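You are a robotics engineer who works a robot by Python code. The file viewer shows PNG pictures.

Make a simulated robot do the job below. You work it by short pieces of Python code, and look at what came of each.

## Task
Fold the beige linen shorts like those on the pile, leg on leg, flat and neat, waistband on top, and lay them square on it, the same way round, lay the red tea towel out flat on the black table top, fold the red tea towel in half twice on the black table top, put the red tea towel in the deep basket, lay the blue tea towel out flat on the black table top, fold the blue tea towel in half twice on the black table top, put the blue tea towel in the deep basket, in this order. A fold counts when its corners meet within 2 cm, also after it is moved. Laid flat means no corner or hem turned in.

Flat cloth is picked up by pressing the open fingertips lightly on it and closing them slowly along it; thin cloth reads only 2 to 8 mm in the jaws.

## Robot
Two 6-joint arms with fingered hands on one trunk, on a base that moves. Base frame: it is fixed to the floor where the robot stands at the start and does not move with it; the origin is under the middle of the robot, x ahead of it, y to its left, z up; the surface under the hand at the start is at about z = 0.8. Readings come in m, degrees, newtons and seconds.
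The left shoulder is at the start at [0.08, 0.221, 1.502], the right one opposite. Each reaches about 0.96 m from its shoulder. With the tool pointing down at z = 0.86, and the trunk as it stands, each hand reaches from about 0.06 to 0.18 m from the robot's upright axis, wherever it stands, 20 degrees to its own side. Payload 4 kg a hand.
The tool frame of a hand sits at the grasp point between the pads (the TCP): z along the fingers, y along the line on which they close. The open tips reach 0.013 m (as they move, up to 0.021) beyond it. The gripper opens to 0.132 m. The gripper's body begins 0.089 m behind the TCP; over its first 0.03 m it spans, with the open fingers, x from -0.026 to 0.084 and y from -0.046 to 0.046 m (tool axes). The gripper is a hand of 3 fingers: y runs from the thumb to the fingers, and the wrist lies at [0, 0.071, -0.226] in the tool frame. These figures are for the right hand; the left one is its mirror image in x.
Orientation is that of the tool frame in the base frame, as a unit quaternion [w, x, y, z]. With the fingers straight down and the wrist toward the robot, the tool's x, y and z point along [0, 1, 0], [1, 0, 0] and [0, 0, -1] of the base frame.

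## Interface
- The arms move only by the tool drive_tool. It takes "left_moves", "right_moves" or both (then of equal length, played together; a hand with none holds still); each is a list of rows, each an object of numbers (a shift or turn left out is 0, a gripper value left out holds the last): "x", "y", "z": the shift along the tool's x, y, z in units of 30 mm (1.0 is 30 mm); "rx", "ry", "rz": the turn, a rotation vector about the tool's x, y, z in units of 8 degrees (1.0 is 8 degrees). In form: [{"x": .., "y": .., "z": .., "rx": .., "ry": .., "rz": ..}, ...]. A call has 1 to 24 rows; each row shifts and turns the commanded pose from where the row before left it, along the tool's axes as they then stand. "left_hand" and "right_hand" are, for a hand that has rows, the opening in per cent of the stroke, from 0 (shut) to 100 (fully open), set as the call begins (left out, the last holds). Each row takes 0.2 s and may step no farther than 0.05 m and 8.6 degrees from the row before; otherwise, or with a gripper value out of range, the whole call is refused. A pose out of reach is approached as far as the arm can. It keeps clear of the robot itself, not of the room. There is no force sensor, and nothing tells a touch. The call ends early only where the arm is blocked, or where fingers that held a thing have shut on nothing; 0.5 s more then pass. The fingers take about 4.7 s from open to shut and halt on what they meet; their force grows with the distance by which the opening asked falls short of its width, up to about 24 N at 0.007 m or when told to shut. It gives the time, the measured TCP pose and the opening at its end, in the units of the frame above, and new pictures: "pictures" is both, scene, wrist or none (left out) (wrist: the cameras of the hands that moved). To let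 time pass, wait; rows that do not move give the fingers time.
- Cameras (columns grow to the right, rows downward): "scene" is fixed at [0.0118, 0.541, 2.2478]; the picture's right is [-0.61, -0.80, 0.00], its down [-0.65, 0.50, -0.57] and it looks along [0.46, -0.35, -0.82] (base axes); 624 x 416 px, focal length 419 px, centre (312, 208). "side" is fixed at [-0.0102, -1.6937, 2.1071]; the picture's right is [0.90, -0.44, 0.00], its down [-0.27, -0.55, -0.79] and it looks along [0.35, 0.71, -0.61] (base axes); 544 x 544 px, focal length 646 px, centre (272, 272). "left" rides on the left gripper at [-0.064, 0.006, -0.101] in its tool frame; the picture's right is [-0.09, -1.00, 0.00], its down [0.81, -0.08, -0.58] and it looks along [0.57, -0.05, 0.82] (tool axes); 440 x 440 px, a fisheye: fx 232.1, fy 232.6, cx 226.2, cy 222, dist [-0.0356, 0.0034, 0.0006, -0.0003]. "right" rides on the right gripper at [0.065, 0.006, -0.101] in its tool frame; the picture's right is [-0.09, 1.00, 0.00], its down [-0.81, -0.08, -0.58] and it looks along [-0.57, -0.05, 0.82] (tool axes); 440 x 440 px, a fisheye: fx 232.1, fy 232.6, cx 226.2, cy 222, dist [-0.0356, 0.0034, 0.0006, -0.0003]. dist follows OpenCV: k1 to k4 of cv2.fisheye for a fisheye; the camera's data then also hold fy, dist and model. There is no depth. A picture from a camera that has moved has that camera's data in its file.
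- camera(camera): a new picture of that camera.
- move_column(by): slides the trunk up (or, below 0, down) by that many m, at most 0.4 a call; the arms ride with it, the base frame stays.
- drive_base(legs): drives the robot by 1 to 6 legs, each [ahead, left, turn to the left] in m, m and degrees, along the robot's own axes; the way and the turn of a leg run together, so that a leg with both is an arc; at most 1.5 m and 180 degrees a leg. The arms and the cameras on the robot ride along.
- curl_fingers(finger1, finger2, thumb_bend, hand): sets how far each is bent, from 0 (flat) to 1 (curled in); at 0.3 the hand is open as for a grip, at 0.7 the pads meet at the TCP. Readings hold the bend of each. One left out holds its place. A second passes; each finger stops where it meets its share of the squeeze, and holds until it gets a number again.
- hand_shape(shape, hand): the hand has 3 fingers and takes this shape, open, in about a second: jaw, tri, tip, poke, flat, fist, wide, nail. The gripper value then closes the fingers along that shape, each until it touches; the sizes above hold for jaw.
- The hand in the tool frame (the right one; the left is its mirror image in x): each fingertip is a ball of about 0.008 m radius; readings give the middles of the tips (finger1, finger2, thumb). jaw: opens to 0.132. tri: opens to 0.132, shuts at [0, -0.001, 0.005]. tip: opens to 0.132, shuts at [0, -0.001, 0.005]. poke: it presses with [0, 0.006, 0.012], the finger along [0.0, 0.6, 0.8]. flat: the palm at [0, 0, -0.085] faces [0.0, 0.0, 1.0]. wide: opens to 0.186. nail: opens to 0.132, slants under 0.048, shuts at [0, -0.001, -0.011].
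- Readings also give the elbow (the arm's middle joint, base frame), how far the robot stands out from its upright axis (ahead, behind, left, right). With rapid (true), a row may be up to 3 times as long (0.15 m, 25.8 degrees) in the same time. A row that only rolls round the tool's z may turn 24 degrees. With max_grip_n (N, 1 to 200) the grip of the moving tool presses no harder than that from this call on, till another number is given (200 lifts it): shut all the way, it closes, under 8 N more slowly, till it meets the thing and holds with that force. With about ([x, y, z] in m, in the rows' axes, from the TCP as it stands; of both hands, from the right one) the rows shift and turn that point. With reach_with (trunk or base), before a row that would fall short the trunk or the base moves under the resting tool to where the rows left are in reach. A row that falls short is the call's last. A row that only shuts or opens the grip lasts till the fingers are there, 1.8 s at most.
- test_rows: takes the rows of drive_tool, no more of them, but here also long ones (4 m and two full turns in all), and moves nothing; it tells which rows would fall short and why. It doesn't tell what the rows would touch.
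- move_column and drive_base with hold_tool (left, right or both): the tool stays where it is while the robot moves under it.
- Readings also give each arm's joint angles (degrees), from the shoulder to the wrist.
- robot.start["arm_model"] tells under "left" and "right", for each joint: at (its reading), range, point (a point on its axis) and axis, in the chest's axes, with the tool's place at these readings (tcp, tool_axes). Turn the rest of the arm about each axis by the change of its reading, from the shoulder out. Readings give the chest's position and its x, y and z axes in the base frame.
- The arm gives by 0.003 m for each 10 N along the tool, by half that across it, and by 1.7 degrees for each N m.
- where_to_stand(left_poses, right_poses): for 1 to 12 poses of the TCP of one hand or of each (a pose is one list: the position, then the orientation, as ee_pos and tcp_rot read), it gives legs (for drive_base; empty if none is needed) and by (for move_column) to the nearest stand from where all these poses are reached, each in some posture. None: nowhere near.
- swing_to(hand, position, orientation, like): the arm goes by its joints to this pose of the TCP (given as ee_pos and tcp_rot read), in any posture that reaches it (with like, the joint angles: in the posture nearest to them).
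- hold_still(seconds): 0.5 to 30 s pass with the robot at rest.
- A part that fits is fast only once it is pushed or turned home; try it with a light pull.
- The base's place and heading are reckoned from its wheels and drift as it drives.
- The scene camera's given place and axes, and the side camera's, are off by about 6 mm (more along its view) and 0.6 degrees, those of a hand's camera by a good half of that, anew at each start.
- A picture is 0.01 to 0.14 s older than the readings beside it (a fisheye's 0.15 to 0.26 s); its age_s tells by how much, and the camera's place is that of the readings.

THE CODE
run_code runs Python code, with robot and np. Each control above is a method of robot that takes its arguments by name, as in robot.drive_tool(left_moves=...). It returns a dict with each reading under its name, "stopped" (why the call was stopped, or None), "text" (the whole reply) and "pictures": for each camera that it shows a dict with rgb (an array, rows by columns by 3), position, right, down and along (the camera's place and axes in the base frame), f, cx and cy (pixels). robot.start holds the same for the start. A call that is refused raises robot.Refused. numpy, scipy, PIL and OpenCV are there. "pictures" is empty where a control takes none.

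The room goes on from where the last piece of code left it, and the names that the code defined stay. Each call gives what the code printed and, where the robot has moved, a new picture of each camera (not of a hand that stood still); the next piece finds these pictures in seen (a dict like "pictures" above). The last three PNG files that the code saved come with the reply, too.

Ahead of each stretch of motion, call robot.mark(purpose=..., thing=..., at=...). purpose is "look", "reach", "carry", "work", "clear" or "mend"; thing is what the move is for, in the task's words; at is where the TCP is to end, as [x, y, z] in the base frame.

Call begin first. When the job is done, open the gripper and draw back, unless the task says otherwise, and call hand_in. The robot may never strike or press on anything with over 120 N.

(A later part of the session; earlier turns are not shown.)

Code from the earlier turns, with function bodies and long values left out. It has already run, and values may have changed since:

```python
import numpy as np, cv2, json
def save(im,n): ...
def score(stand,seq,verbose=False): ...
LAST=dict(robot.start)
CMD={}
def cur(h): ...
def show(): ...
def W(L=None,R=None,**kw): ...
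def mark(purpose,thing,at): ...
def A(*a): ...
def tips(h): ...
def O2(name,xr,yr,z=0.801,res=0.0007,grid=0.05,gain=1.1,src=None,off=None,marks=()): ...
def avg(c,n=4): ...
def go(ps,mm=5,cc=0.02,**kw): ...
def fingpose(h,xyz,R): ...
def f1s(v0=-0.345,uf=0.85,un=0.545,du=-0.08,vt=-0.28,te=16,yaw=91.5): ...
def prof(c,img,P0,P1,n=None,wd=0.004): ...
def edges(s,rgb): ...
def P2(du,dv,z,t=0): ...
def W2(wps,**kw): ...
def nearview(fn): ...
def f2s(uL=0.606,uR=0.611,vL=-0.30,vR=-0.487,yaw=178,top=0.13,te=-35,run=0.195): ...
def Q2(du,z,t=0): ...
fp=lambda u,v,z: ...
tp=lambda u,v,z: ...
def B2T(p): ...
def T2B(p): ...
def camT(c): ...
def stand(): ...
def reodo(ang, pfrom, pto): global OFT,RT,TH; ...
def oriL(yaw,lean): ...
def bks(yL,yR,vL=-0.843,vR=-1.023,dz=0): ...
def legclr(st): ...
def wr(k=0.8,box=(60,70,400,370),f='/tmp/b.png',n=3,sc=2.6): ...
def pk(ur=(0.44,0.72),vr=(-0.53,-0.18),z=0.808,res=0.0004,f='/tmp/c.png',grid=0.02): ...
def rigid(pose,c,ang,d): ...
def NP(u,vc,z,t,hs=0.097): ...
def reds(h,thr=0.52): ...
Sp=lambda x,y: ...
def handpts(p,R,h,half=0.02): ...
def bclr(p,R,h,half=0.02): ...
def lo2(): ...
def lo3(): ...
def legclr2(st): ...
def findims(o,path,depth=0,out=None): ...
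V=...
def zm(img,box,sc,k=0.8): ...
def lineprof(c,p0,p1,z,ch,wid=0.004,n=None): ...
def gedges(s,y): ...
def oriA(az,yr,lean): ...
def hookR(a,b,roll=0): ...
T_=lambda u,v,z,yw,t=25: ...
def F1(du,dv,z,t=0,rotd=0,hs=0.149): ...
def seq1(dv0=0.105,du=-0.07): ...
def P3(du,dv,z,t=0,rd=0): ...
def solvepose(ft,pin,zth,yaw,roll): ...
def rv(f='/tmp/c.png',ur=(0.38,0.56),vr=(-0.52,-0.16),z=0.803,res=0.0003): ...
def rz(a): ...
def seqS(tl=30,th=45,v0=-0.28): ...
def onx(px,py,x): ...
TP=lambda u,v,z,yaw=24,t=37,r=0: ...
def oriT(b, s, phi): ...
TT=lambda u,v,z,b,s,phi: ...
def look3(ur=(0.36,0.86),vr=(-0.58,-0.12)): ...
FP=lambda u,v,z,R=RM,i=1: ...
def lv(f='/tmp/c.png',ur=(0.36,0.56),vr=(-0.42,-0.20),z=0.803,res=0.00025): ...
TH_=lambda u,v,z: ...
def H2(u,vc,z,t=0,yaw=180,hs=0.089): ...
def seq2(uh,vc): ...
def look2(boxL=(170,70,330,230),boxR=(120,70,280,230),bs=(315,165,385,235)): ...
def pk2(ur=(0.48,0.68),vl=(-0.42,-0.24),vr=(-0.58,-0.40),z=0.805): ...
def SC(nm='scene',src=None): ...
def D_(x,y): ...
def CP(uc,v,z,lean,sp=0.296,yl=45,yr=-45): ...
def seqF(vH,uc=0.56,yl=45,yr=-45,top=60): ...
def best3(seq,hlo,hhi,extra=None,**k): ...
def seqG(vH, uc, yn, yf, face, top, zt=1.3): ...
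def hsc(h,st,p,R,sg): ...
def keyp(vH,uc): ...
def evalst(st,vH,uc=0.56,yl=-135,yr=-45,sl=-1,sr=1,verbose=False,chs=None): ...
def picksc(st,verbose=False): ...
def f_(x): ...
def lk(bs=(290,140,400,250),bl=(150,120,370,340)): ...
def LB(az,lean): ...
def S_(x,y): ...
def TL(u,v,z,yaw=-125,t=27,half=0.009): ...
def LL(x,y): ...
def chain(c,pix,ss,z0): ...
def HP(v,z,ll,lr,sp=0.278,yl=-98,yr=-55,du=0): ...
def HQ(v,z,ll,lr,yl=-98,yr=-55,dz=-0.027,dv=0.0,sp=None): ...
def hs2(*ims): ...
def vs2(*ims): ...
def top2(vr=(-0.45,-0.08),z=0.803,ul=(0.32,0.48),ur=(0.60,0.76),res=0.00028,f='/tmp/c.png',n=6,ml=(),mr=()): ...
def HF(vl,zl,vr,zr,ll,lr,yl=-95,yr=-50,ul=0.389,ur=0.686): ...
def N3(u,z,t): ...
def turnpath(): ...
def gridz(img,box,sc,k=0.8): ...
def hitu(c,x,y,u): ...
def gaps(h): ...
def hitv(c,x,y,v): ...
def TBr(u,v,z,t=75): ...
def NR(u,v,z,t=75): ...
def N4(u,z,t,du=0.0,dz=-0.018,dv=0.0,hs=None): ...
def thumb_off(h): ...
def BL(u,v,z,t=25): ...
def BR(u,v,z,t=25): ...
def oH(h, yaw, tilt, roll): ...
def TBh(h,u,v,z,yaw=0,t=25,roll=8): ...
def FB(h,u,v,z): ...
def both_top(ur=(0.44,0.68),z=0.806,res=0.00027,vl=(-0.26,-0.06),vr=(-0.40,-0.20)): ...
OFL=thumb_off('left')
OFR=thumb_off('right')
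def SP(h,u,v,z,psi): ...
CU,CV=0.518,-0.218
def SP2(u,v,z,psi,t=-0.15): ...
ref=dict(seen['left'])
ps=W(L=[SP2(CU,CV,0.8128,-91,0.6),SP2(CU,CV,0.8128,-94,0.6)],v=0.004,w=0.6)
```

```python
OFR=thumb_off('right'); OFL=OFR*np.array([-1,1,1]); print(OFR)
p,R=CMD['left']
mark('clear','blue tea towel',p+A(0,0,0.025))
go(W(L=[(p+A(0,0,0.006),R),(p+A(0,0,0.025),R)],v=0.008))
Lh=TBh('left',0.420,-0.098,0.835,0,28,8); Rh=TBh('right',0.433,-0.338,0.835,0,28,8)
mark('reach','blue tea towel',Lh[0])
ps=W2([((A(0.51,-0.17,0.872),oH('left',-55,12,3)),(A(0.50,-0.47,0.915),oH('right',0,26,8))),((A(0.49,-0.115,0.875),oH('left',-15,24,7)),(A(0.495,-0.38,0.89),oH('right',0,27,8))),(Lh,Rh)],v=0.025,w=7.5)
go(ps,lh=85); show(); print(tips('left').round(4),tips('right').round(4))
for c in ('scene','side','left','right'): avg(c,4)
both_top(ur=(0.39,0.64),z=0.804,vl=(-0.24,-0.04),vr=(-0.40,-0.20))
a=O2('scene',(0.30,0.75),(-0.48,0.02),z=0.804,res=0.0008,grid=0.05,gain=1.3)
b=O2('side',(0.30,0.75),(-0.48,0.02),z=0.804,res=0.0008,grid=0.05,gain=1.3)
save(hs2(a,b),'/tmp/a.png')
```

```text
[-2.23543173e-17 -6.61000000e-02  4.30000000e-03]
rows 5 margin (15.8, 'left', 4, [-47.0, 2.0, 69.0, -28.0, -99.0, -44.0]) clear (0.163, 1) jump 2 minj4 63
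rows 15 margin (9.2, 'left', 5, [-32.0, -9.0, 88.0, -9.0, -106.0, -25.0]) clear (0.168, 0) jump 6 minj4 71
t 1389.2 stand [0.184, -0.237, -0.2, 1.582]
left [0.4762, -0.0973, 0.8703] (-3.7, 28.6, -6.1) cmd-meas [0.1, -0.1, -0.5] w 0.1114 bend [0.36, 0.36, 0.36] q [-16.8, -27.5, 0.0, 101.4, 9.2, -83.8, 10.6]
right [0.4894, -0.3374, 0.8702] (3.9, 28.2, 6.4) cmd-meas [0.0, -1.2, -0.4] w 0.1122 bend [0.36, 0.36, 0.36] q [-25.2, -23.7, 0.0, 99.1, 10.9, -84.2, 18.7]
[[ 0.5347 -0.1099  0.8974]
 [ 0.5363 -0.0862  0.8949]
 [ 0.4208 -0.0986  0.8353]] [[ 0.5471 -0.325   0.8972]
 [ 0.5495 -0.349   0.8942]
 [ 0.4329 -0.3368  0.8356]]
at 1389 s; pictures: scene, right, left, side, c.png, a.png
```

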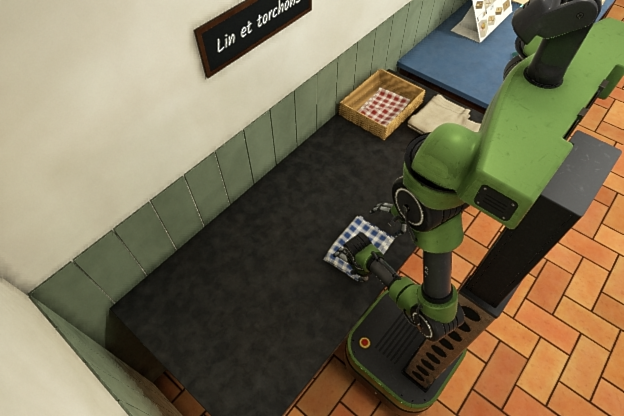

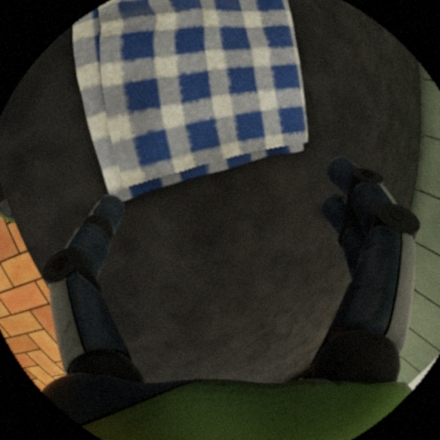

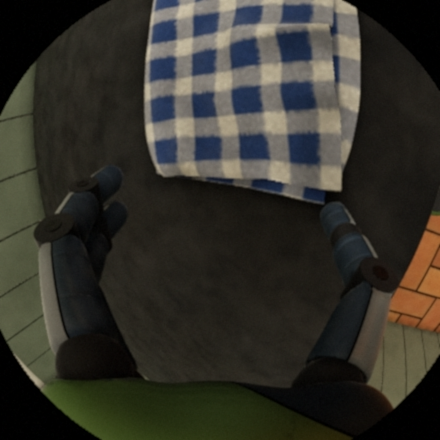

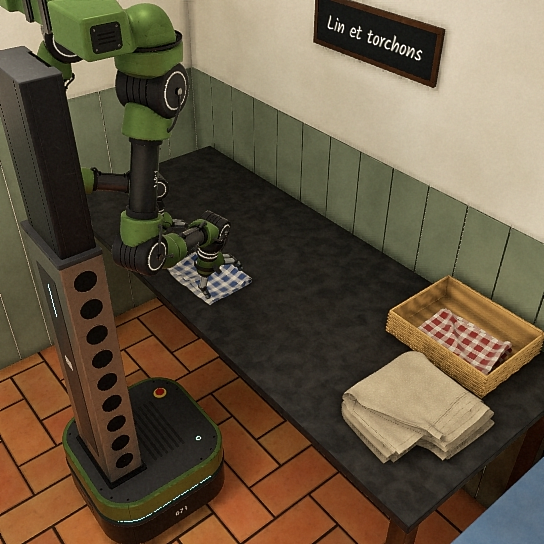

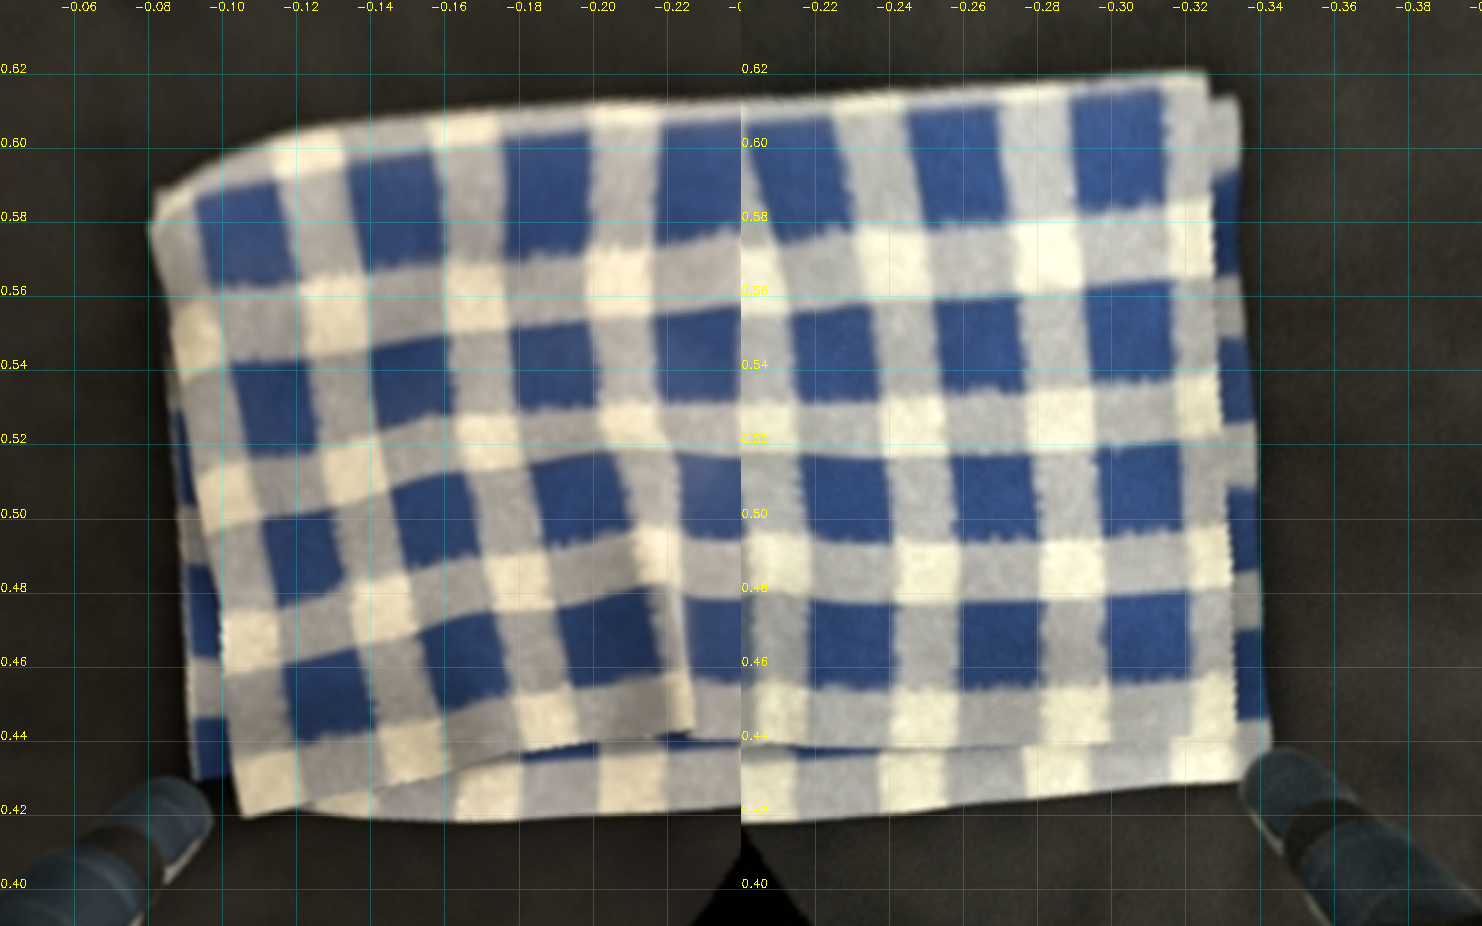

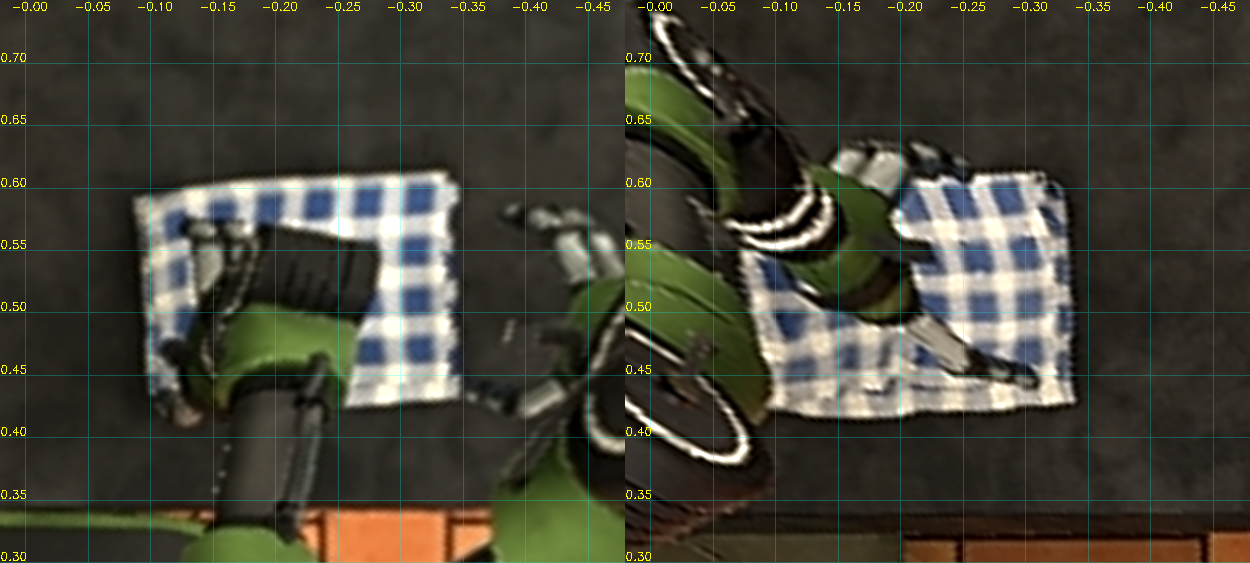

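```python
def TT(l,r,t=28): return (TBh('left',*l,0,t,8),TBh('right',*r,0,t,8))
def st2():
    for h in ('left','right'):
        p,R=cur(h); print(h,'thumb',tips(h)[2].round(4).tolist(),'cmd-meas',((CMD[h][0]-p)*1000).round(1).tolist(),'w',LAST[h+'_grip_width'])
OFL=thumb_off('left'); OFR=thumb_off('right')
mark('work','blue tea towel',TT((0.4228,-0.111,0.8088),(0.4315,-0.334,0.8085))[1][0])
go(W2([TT((0.4228,-0.111,0.816),(0.4315,-0.334,0.816))],v=0.008)); st2()
go(W2([TT((0.4228,-0.111,0.8092),(0.4315,-0.334,0.8086))],v=0.003)); st2()
for c in ('left','right'): avg(c,4)
def nearv():
    a=O2('left',(0.40,0.50),(-0.18,-0.06),z=0.803,res=0.00016,grid=0.01,gain=1.3); b=O2('right',(0.40,0.50),(-0.37,-0.25),z=0.803,res=0.00016,grid=0.01,gain=1.3)
    save(hs2(a,b),'/tmp/c.png')
nearv()
```

```text
rows 5 margin (32.5, 'right', 0, [-26.0, -25.0, 99.0, 11.0, -83.0, 19.0]) clear (0.155, 4) jump 1 minj4 95
left thumb [0.4228, -0.1104, 0.8162] cmd-meas [0.1, -0.5, -0.4] w 0.1114
right thumb [0.4315, -0.3324, 0.8162] cmd-meas [-0.2, -1.6, -0.0] w 0.1122
rows 4 margin (35.4, 'left', 0, [-20.0, -27.0, 97.0, 10.0, -80.0, 13.0]) clear (0.155, 0) jump 1 minj4 94
left thumb [0.4232, -0.1109, 0.81] cmd-meas [-0.3, 0.1, -1.0] w 0.1114
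right thumb [0.4309, -0.3327, 0.8111] cmd-meas [0.5, -1.5, -1.2] w 0.1118
at 1392 s; pictures: scene, right, left, side, c.png
```

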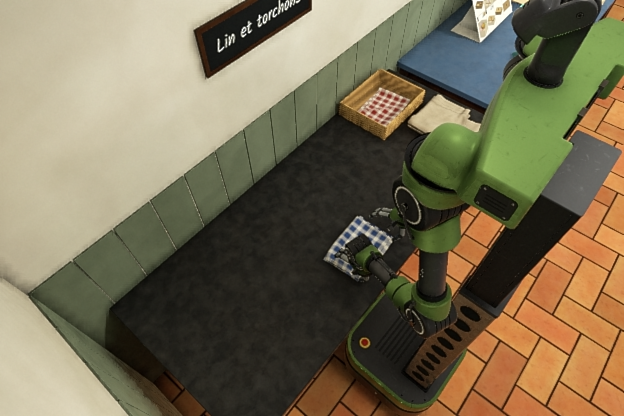

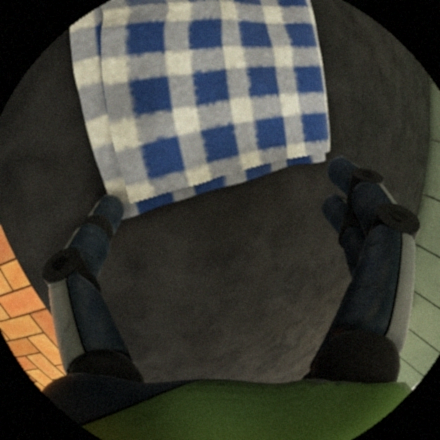

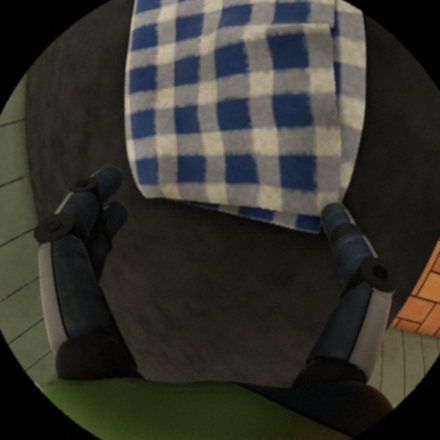

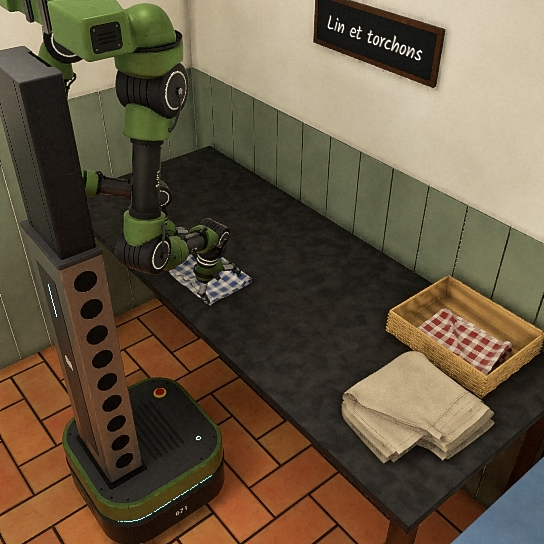

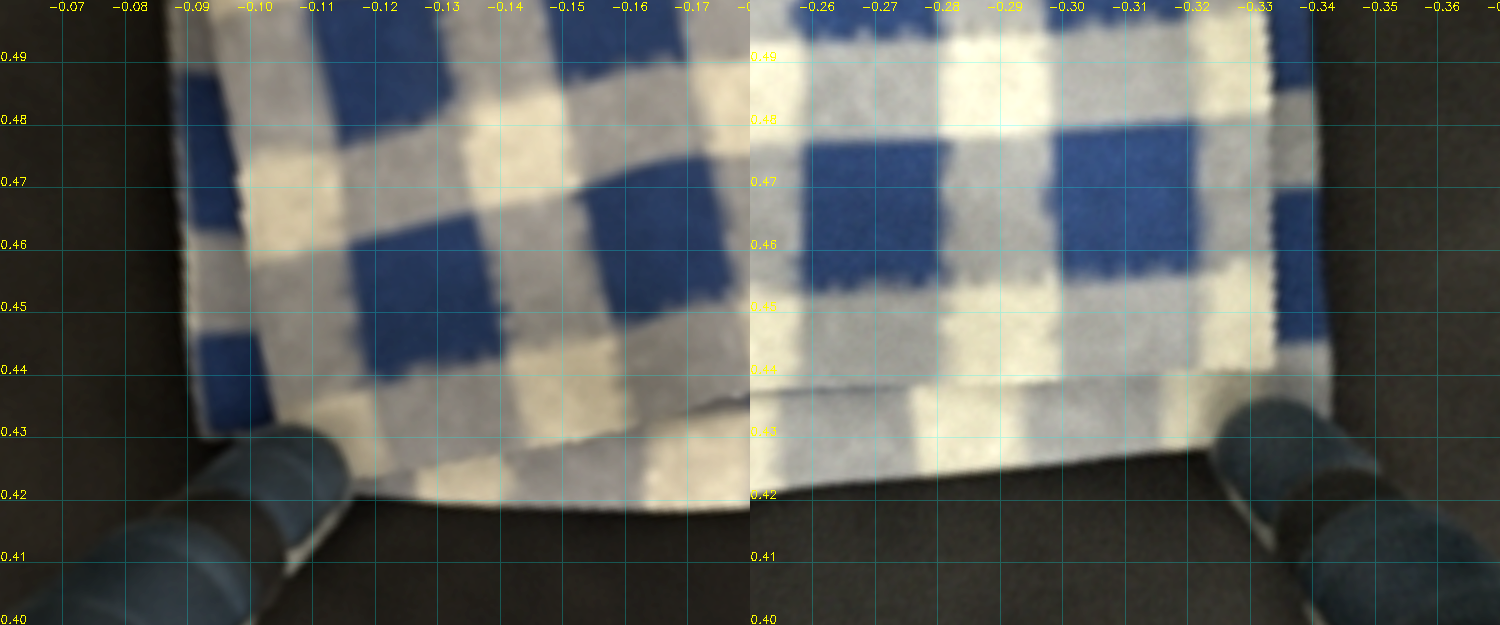

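```python
go(W2([TT((0.4255,-0.1005,0.8092),(0.4390,-0.3295,0.8094))],v=0.002)); st2()
for c in ('left','right'): avg(c,4)
both_top(ur=(0.39,0.64),z=0.804,vl=(-0.24,-0.04),vr=(-0.40,-0.20))
import shutil; shutil.copy('/tmp/c.png','/tmp/a.png'); 
a=O2('left',(0.39,0.64),(-0.24,-0.04),z=0.804,res=0.00027,grid=0.02,gain=1.3); b=O2('right',(0.39,0.64),(-0.40,-0.20),z=0.804,res=0.00027,grid=0.02,gain=1.3); save(hs2(a,b),'/tmp/a.png')
nearv()
```

```text
rows 7 margin (35.7, 'left', 6, [-17.0, -26.0, 96.0, 9.0, -79.0, 10.0]) clear (0.156, 0) jump 1 minj4 93
left thumb [0.4248, -0.1008, 0.81] cmd-meas [0.6, 0.2, -0.8] w 0.1112
right thumb [0.4382, -0.3279, 0.8111] cmd-meas [0.7, -1.9, -0.4] w 0.1122
at 1394 s; pictures: scene, right, left, side, a.png, c.png
```

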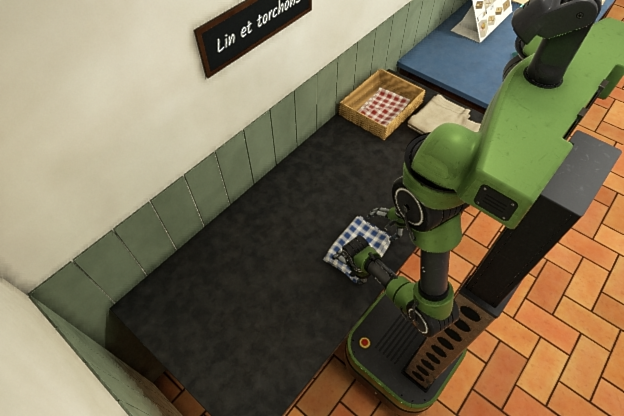

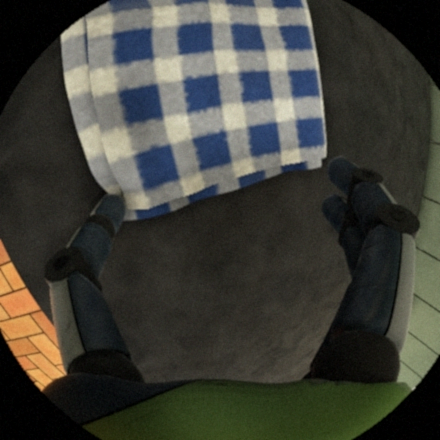

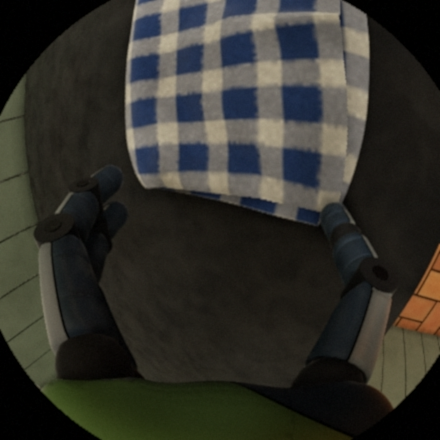

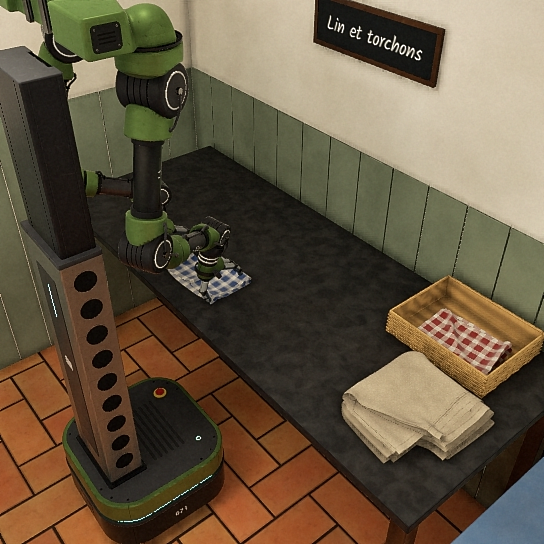

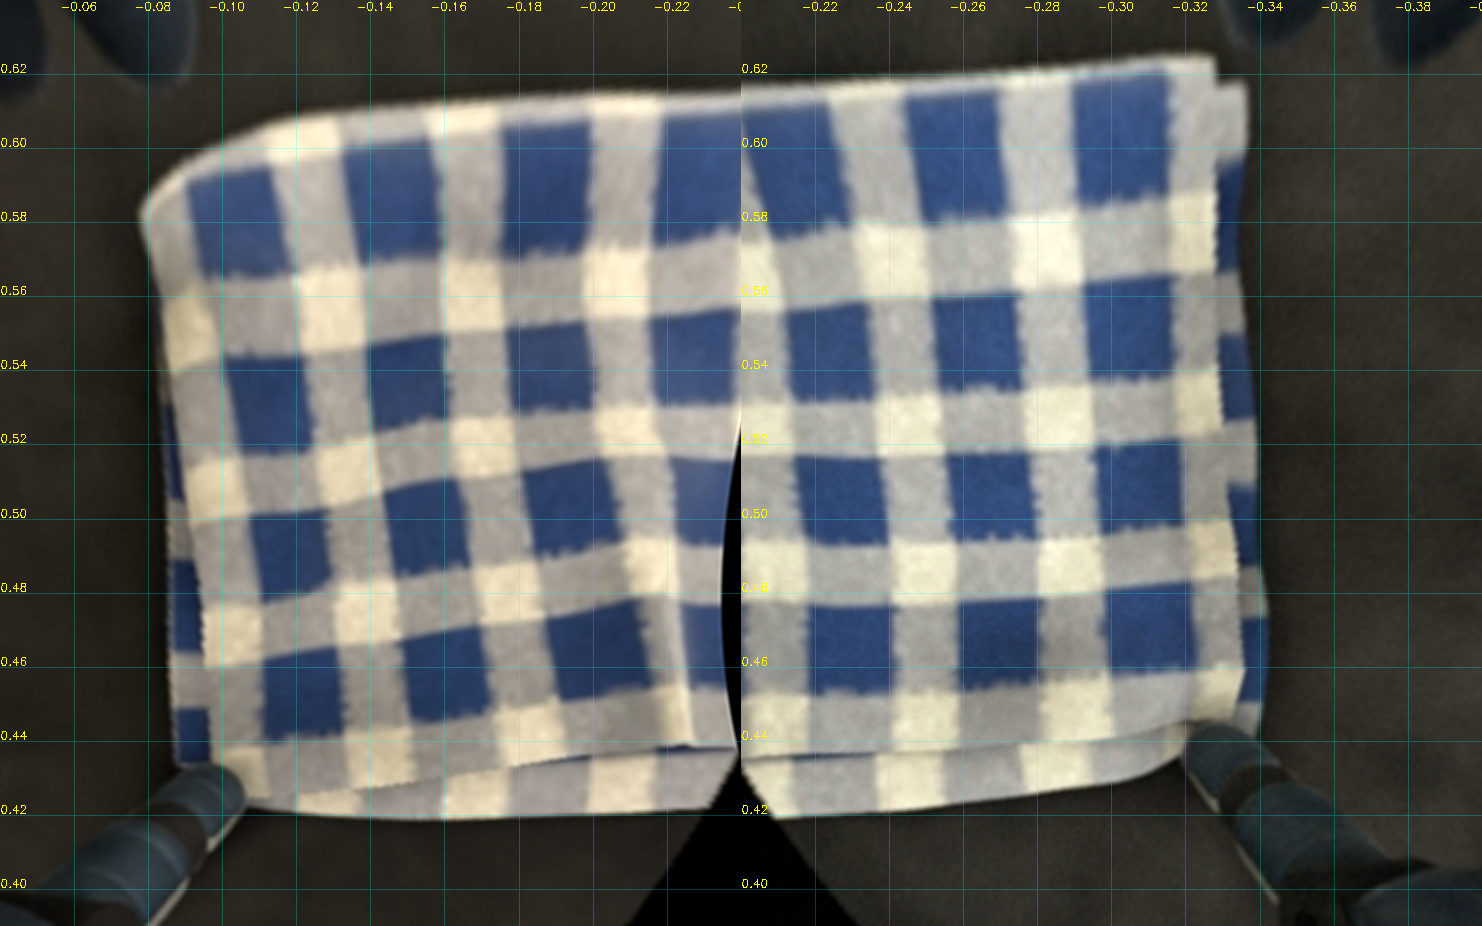

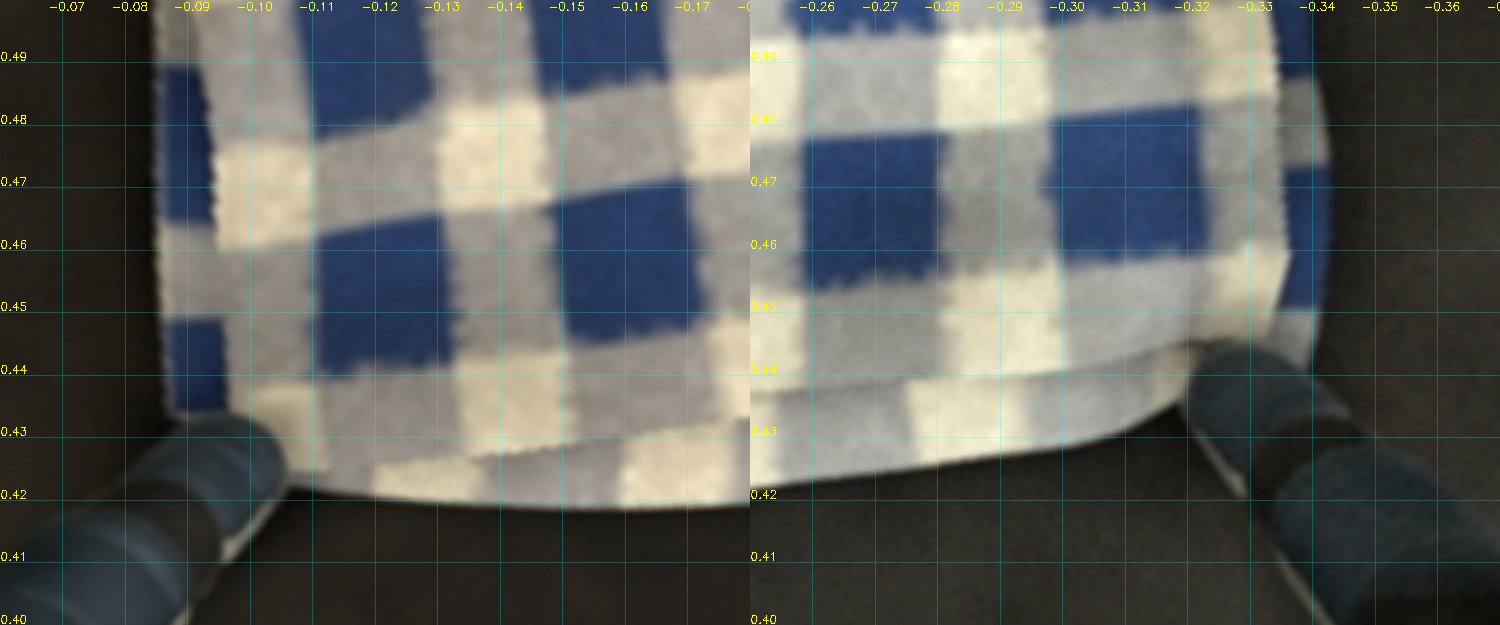

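```python
mark('clear','blue tea towel',TT((0.43,-0.105,0.83),(0.44,-0.325,0.83))[1][0])
go(W2([TT((0.4255,-0.1005,0.815),(0.4390,-0.3295,0.815)),TT((0.420,-0.100,0.828),(0.428,-0.332,0.828))],v=0.006)); st2()
for c in ('left','right'): avg(c,4)
a=O2('left',(0.39,0.64),(-0.24,-0.04),z=0.804,res=0.00027,grid=0.02,gain=1.3); b=O2('right',(0.39,0.64),(-0.40,-0.20),z=0.804,res=0.00027,grid=0.02,gain=1.3); save(hs2(a,b),'/tmp/a.png')
nearv()
```

```text
rows 6 margin (33.2, 'left', 5, [-17.0, -28.0, 100.0, 9.0, -82.0, 11.0]) clear (0.161, 0) jump 1 minj4 94
left thumb [0.4193, -0.0996, 0.8277] cmd-meas [0.8, -0.3, 0.1] w 0.1112
right thumb [0.427, -0.3309, 0.8279] cmd-meas [0.7, -1.4, 0.3] w 0.113
at 1396 s; pictures: scene, right, left, side, a.png, c.png
```

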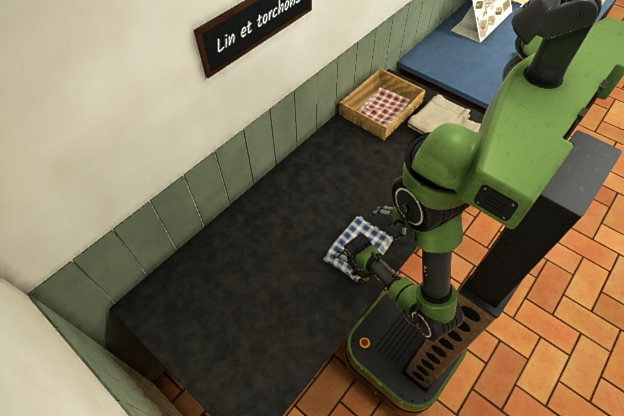

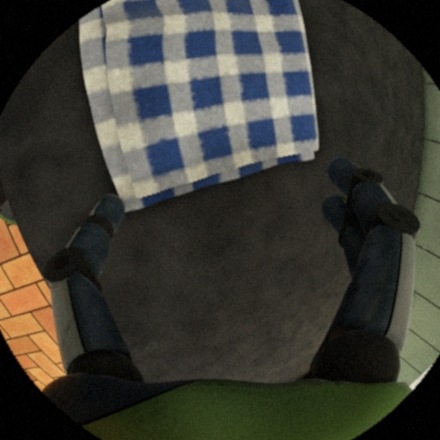

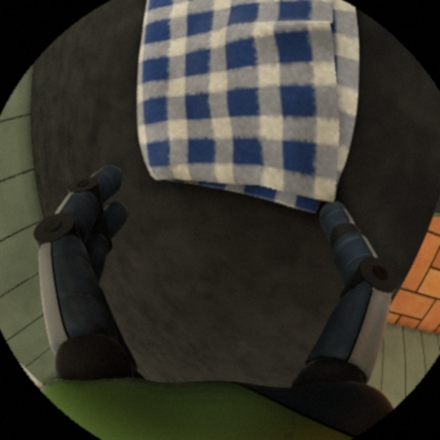

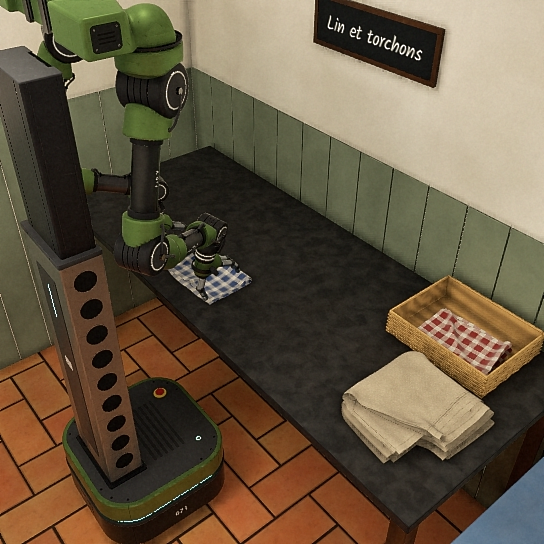

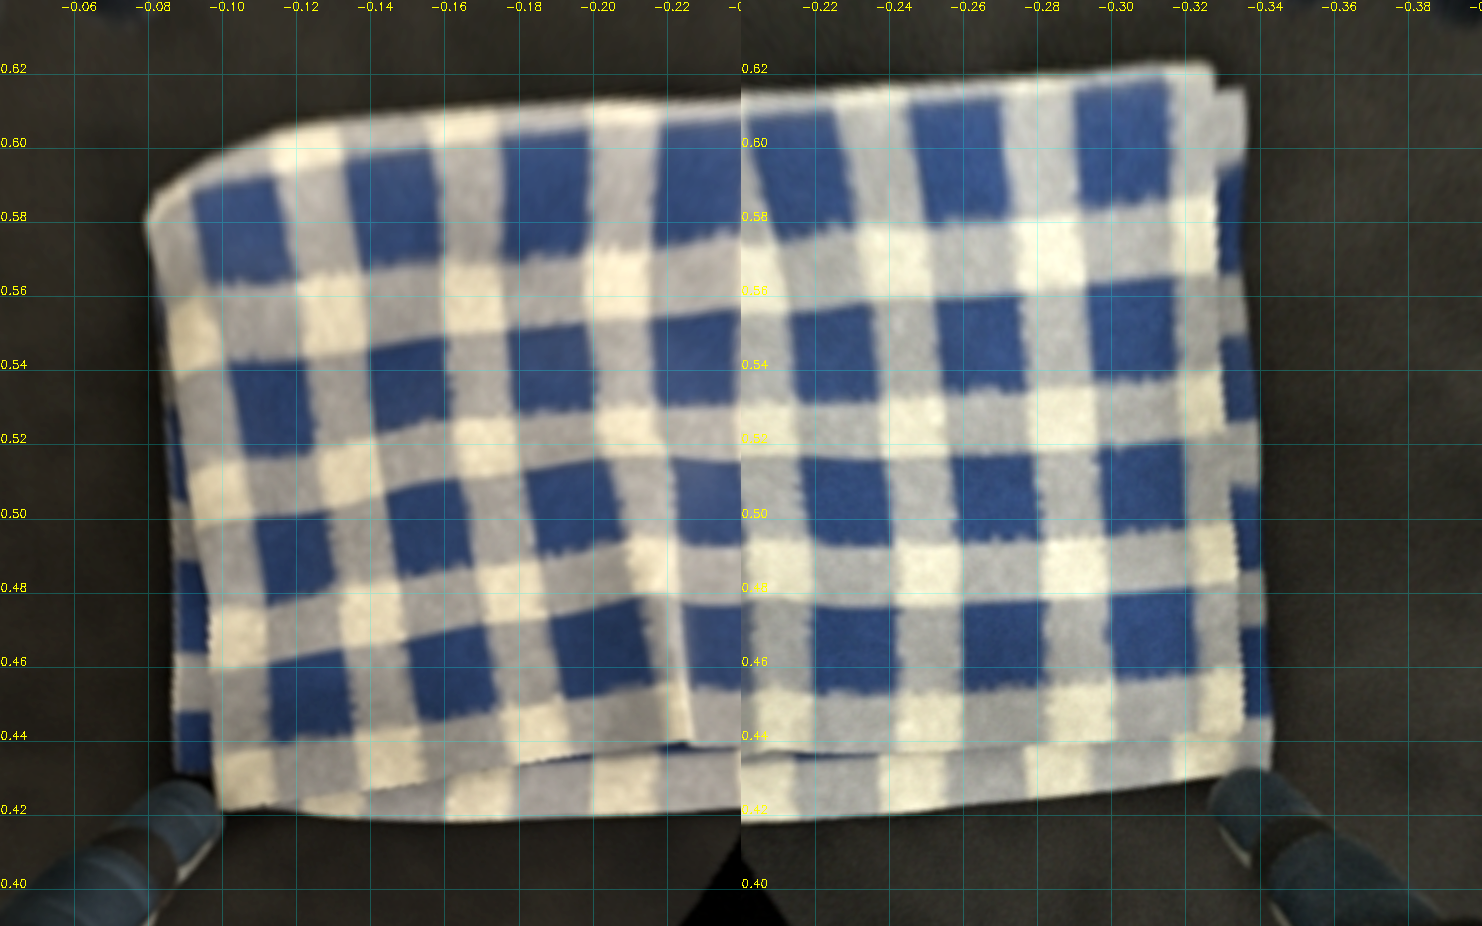

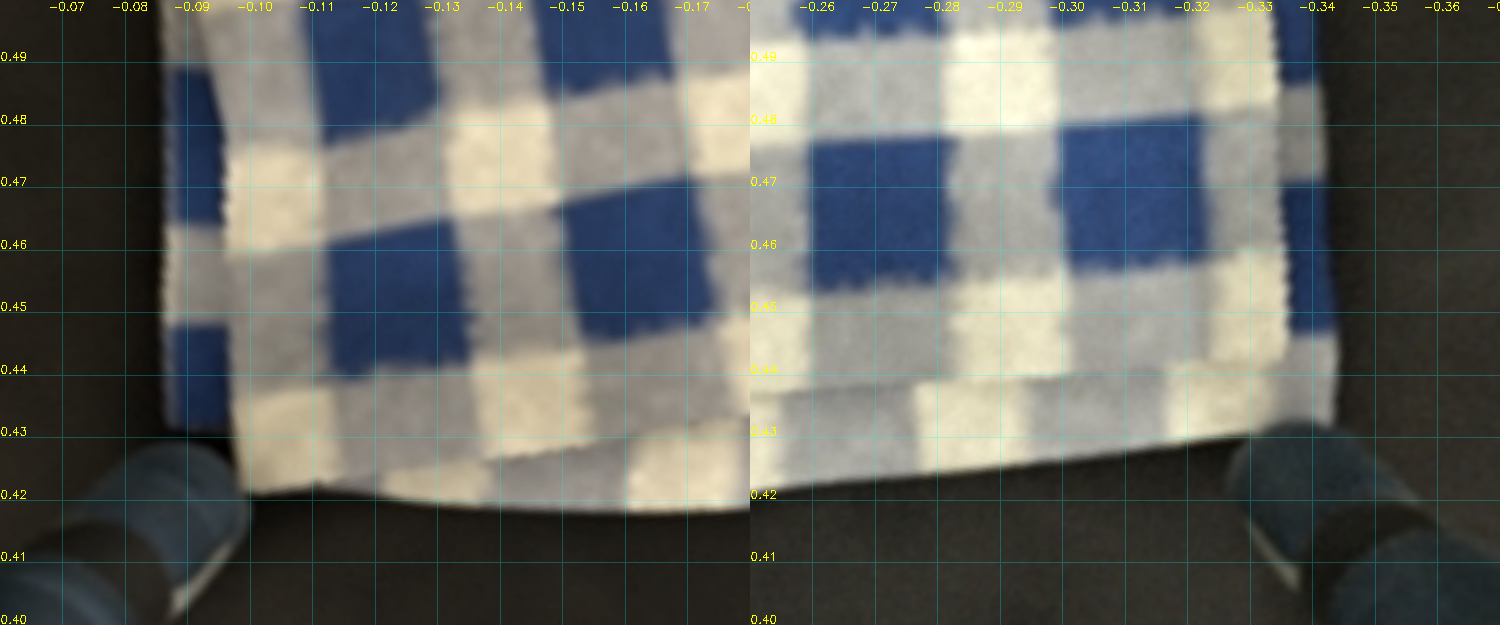

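```python
out=[]
for k,v in list(globals().items()):
    if k.startswith('_'): continue
    if isinstance(v,dict) and ('rgb' in v): out.append((k,'pic',v['rgb'].shape,np.round(v.get('position',[0]),2).tolist()))
    elif isinstance(v,dict) and v and all(isinstance(x,dict) and 'rgb' in x for x in v.values()): out.append((k,'pics',list(v.keys())))
    elif isinstance(v,np.ndarray) and v.ndim==3: out.append((k,'arr',v.shape))
for o in out: print(o)
```

```text
('seen', 'pics', ['scene', 'right', 'left', 'side'])
('P', 'pics', ['scene', 'right', 'left', 'side'])
('sd', 'pic', (544, 544, 3), [-0.38, -1.65, 2.11])
('sc', 'pic', (416, 624, 3), [0.13, 0.53, 2.25])
('rc', 'pic', (440, 440, 3), [0.69, -0.01, 1.14])
('lc', 'pic', (440, 440, 3), [0.69, 0.16, 1.13])
('b', 'arr', (926, 741, 3))
('PICS', 'pics', ['scene', 'right', 'left'])
('REF', 'pics', ['scene', 'right', 'left', 'side'])
('V1', 'pics', ['right'])
('a', 'arr', (926, 741, 3))
('V2', 'pics', ['scene', 'right', 'left', 'side'])
('V3', 'pics', ['scene', 'right', 'left', 'side'])
('V4', 'pics', ['scene', 'right', 'left', 'side'])
('V5', 'pics', ['scene', 'right', 'left', 'side'])
('V6', 'pics', ['scene', 'right', 'left', 'side'])
('V7', 'pics', ['scene', 'right', 'left', 'side'])
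('V8', 'pics', ['scene', 'right', 'left', 'side'])
('V9', 'pics', ['scene', 'right', 'left', 'side'])
('V10', 'pics', ['scene', 'right', 'left', 'side'])
('sdT', 'pic', (544, 544, 3), [-0.36, -1.67, 2.11])
('V11', 'pics', ['scene', 'right', 'left', 'side'])
('V12', 'pics', ['scene', 'right', 'left', 'side'])
('V13', 'pics', ['scene', 'right', 'left', 'side'])
('c1', 'pic', (440, 440, 3), [0.37, -0.35, 0.91])
('c2', 'pic', (440, 440, 3), [0.36, -0.37, 0.95])
('V14', 'pics', ['scene', 'right', 'left', 'side'])
('V15', 'pics', ['scene', 'right', 'left', 'side'])
('V16', 'pics', ['scene', 'right', 'left', 'side'])
('scT', 'pic', (416, 624, 3), [0.15, 0.52, 2.25])
('V17', 'pics', ['scene', 'right', 'left', 'side'])
('V18', 'pics', ['scene', 'right', 'left', 'side'])
('V19', 'pics', ['scene', 'right', 'left', 'side'])
('V20', 'pics', ['scene', 'right', 'left', 'side'])
('V21', 'pics', ['scene', 'right', 'left', 'side'])
('V22', 'pics', ['left'])
('V23', 'pics', ['scene', 'right', 'left', 'side'])
('V24', 'pics', ['scene', 'right', 'left', 'side'])
('cs', 'pic', (416, 624, 3), [0.13, 0.53, 2.25])
('cr', 'pic', (440, 440, 3), [0.73, -0.2, 1.41])
('cl', 'pic', (440, 440, 3), [0.33, -0.2, 1.41])
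('cr0', 'pic', (440, 440, 3), [0.47, -0.34, 1.15])
('cl0', 'pic', (440, 440, 3), [0.9, -0.35, 1.15])
('HANG', 'pics', ['scene', 'right', 'left', 'side'])
('L0', 'pic', (440, 440, 3), [0.16, -0.18, 0.92])
('R0', 'pic', (440, 440, 3), [0.16, -0.29, 0.92])
('R1', 'pic', (440, 440, 3), [0.25, -0.27, 0.79])
('PRE', 'pics', ['scene', 'right', 'left', 'side'])
('cd', 'pic', (544, 544, 3), [-0.38, -1.65, 2.11])
('C1', 'pic', (440, 440, 3), [0.8, -0.5, 0.93])
('cc', 'pic', (544, 544, 3), [-0.38, -1.65, 2.11])
('cr1', 'pic', (440, 440, 3), [0.71, -0.75, 0.98])
('r1', 'arr', (440, 440, 3))
('cr2', 'pic', (440, 440, 3), [0.76, -0.68, 1.13])
('cr3', 'pic', (440, 440, 3), [0.79, -0.62, 1.17])
('cr4', 'pic', (440, 440, 3), [0.77, -0.58, 1.18])
('cs0', 'pic', (544, 544, 3), [-0.38, -1.65, 2.11])
('cc0', 'pic', (416, 624, 3), [0.13, 0.53, 2.25])
('cr5', 'pic', (440, 440, 3), [0.3, -0.3, 0.99])
('cr6', 'pic', (440, 440, 3), [0.42, -0.22, 1.03])
('i0', 'arr', (840, 720, 3))
('i1', 'arr', (840, 720, 3))
('i2', 'arr', (840, 720, 3))
('i3', 'arr', (840, 720, 3))
('Lprev', 'pic', (440, 440, 3), [0.88, 0.31, 1.07])
('Rprev', 'pic', (440, 440, 3), [0.77, -0.41, 0.99])
('L_a', 'pic', (440, 440, 3), [0.64, -0.11, 0.92])
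('ia', 'arr', (765, 648, 3))
('ib', 'arr', (765, 648, 3))
('cL', 'pic', (440, 440, 3), [0.69, 0.02, 0.96])
('cR', 'pic', (440, 440, 3), [0.84, -0.25, 0.94])
('V', 'pics', ['scene', 'right', 'left', 'side'])
('a1', 'arr', (792, 792, 3))
('a2', 'arr', (792, 792, 3))
('cb', 'pic', (440, 440, 3), [0.95, 0.47, 1.01])
('cl_', 'pic', (440, 440, 3), [0.57, 0.18, 0.95])
('cr_', 'pic', (440, 440, 3), [0.63, -0.39, 0.95])
('cS', 'pic', (416, 624, 3), [0.13, 0.53, 2.25])
('cD', 'pic', (544, 544, 3), [-0.38, -1.65, 2.11])
('cL0', 'pic', (440, 440, 3), [0.4, 0.1, 1.05])
('cS0', 'pic', (416, 624, 3), [0.13, 0.53, 2.25])
('L_b0', 'pic', (440, 440, 3), [0.46, 0.17, 1.05])
('Rn', 'pic', (440, 440, 3), [0.58, -0.27, 0.94])
('cL1', 'pic', (440, 440, 3), [0.37, -0.08, 0.98])
('cLs', 'pic', (440, 440, 3), [0.37, 0.1, 1.12])
('Rpre', 'pic', (440, 440, 3), [0.49, -0.3, 0.91])
('c3', 'pic', (440, 440, 3), [0.35, -0.42, 0.94])
('c4', 'pic', (440, 440, 3), [0.42, -0.43, 0.91])
('im2', 'arr', (440, 440, 3))
('L_', 'pic', (440, 440, 3), [0.16, -0.16, 0.92])
('im1', 'arr', (440, 440, 3))
('iL', 'pic', (440, 440, 3), [0.28, -0.12, 0.92])
('iR', 'pic', (440, 440, 3), [0.29, -0.22, 0.92])
('R_', 'pic', (440, 440, 3), [0.16, -0.27, 0.92])
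('Ln', 'pic', (440, 440, 3), [0.6, -0.18, 0.94])
('Sd', 'pic', (544, 544, 3), [-0.38, -1.65, 2.11])
('Sc', 'pic', (416, 624, 3), [0.13, 0.53, 2.25])
('ref', 'pic', (440, 440, 3), [0.71, -0.13, 0.92])
at 1396 s; pictures: none, as the robot has not moved
```

```python
names=['cS','cD','cS0','Sd','Sc','cl_','cr_','cL0','L_b0','Rn','cL1','cLs','Rpre','c3','c4','Ln']
tiles=[]
for n in names:
    im=cv2.resize(globals()[n]['rgb'],(400,400)).copy(); cv2.putText(im,n,(5,25),0,0.8,(0,255,0),2); tiles.append(im)
save(np.vstack([np.hstack(tiles[i:i+4]) for i in range(0,16,4)]),'/tmp/a.png')
im=np.hstack([cv2.resize(V[k]['rgb'],(440,440)) for k in V]); save(im,'/tmp/b.png')
```

```text
at 1396 s; pictures: a.png, b.png
```

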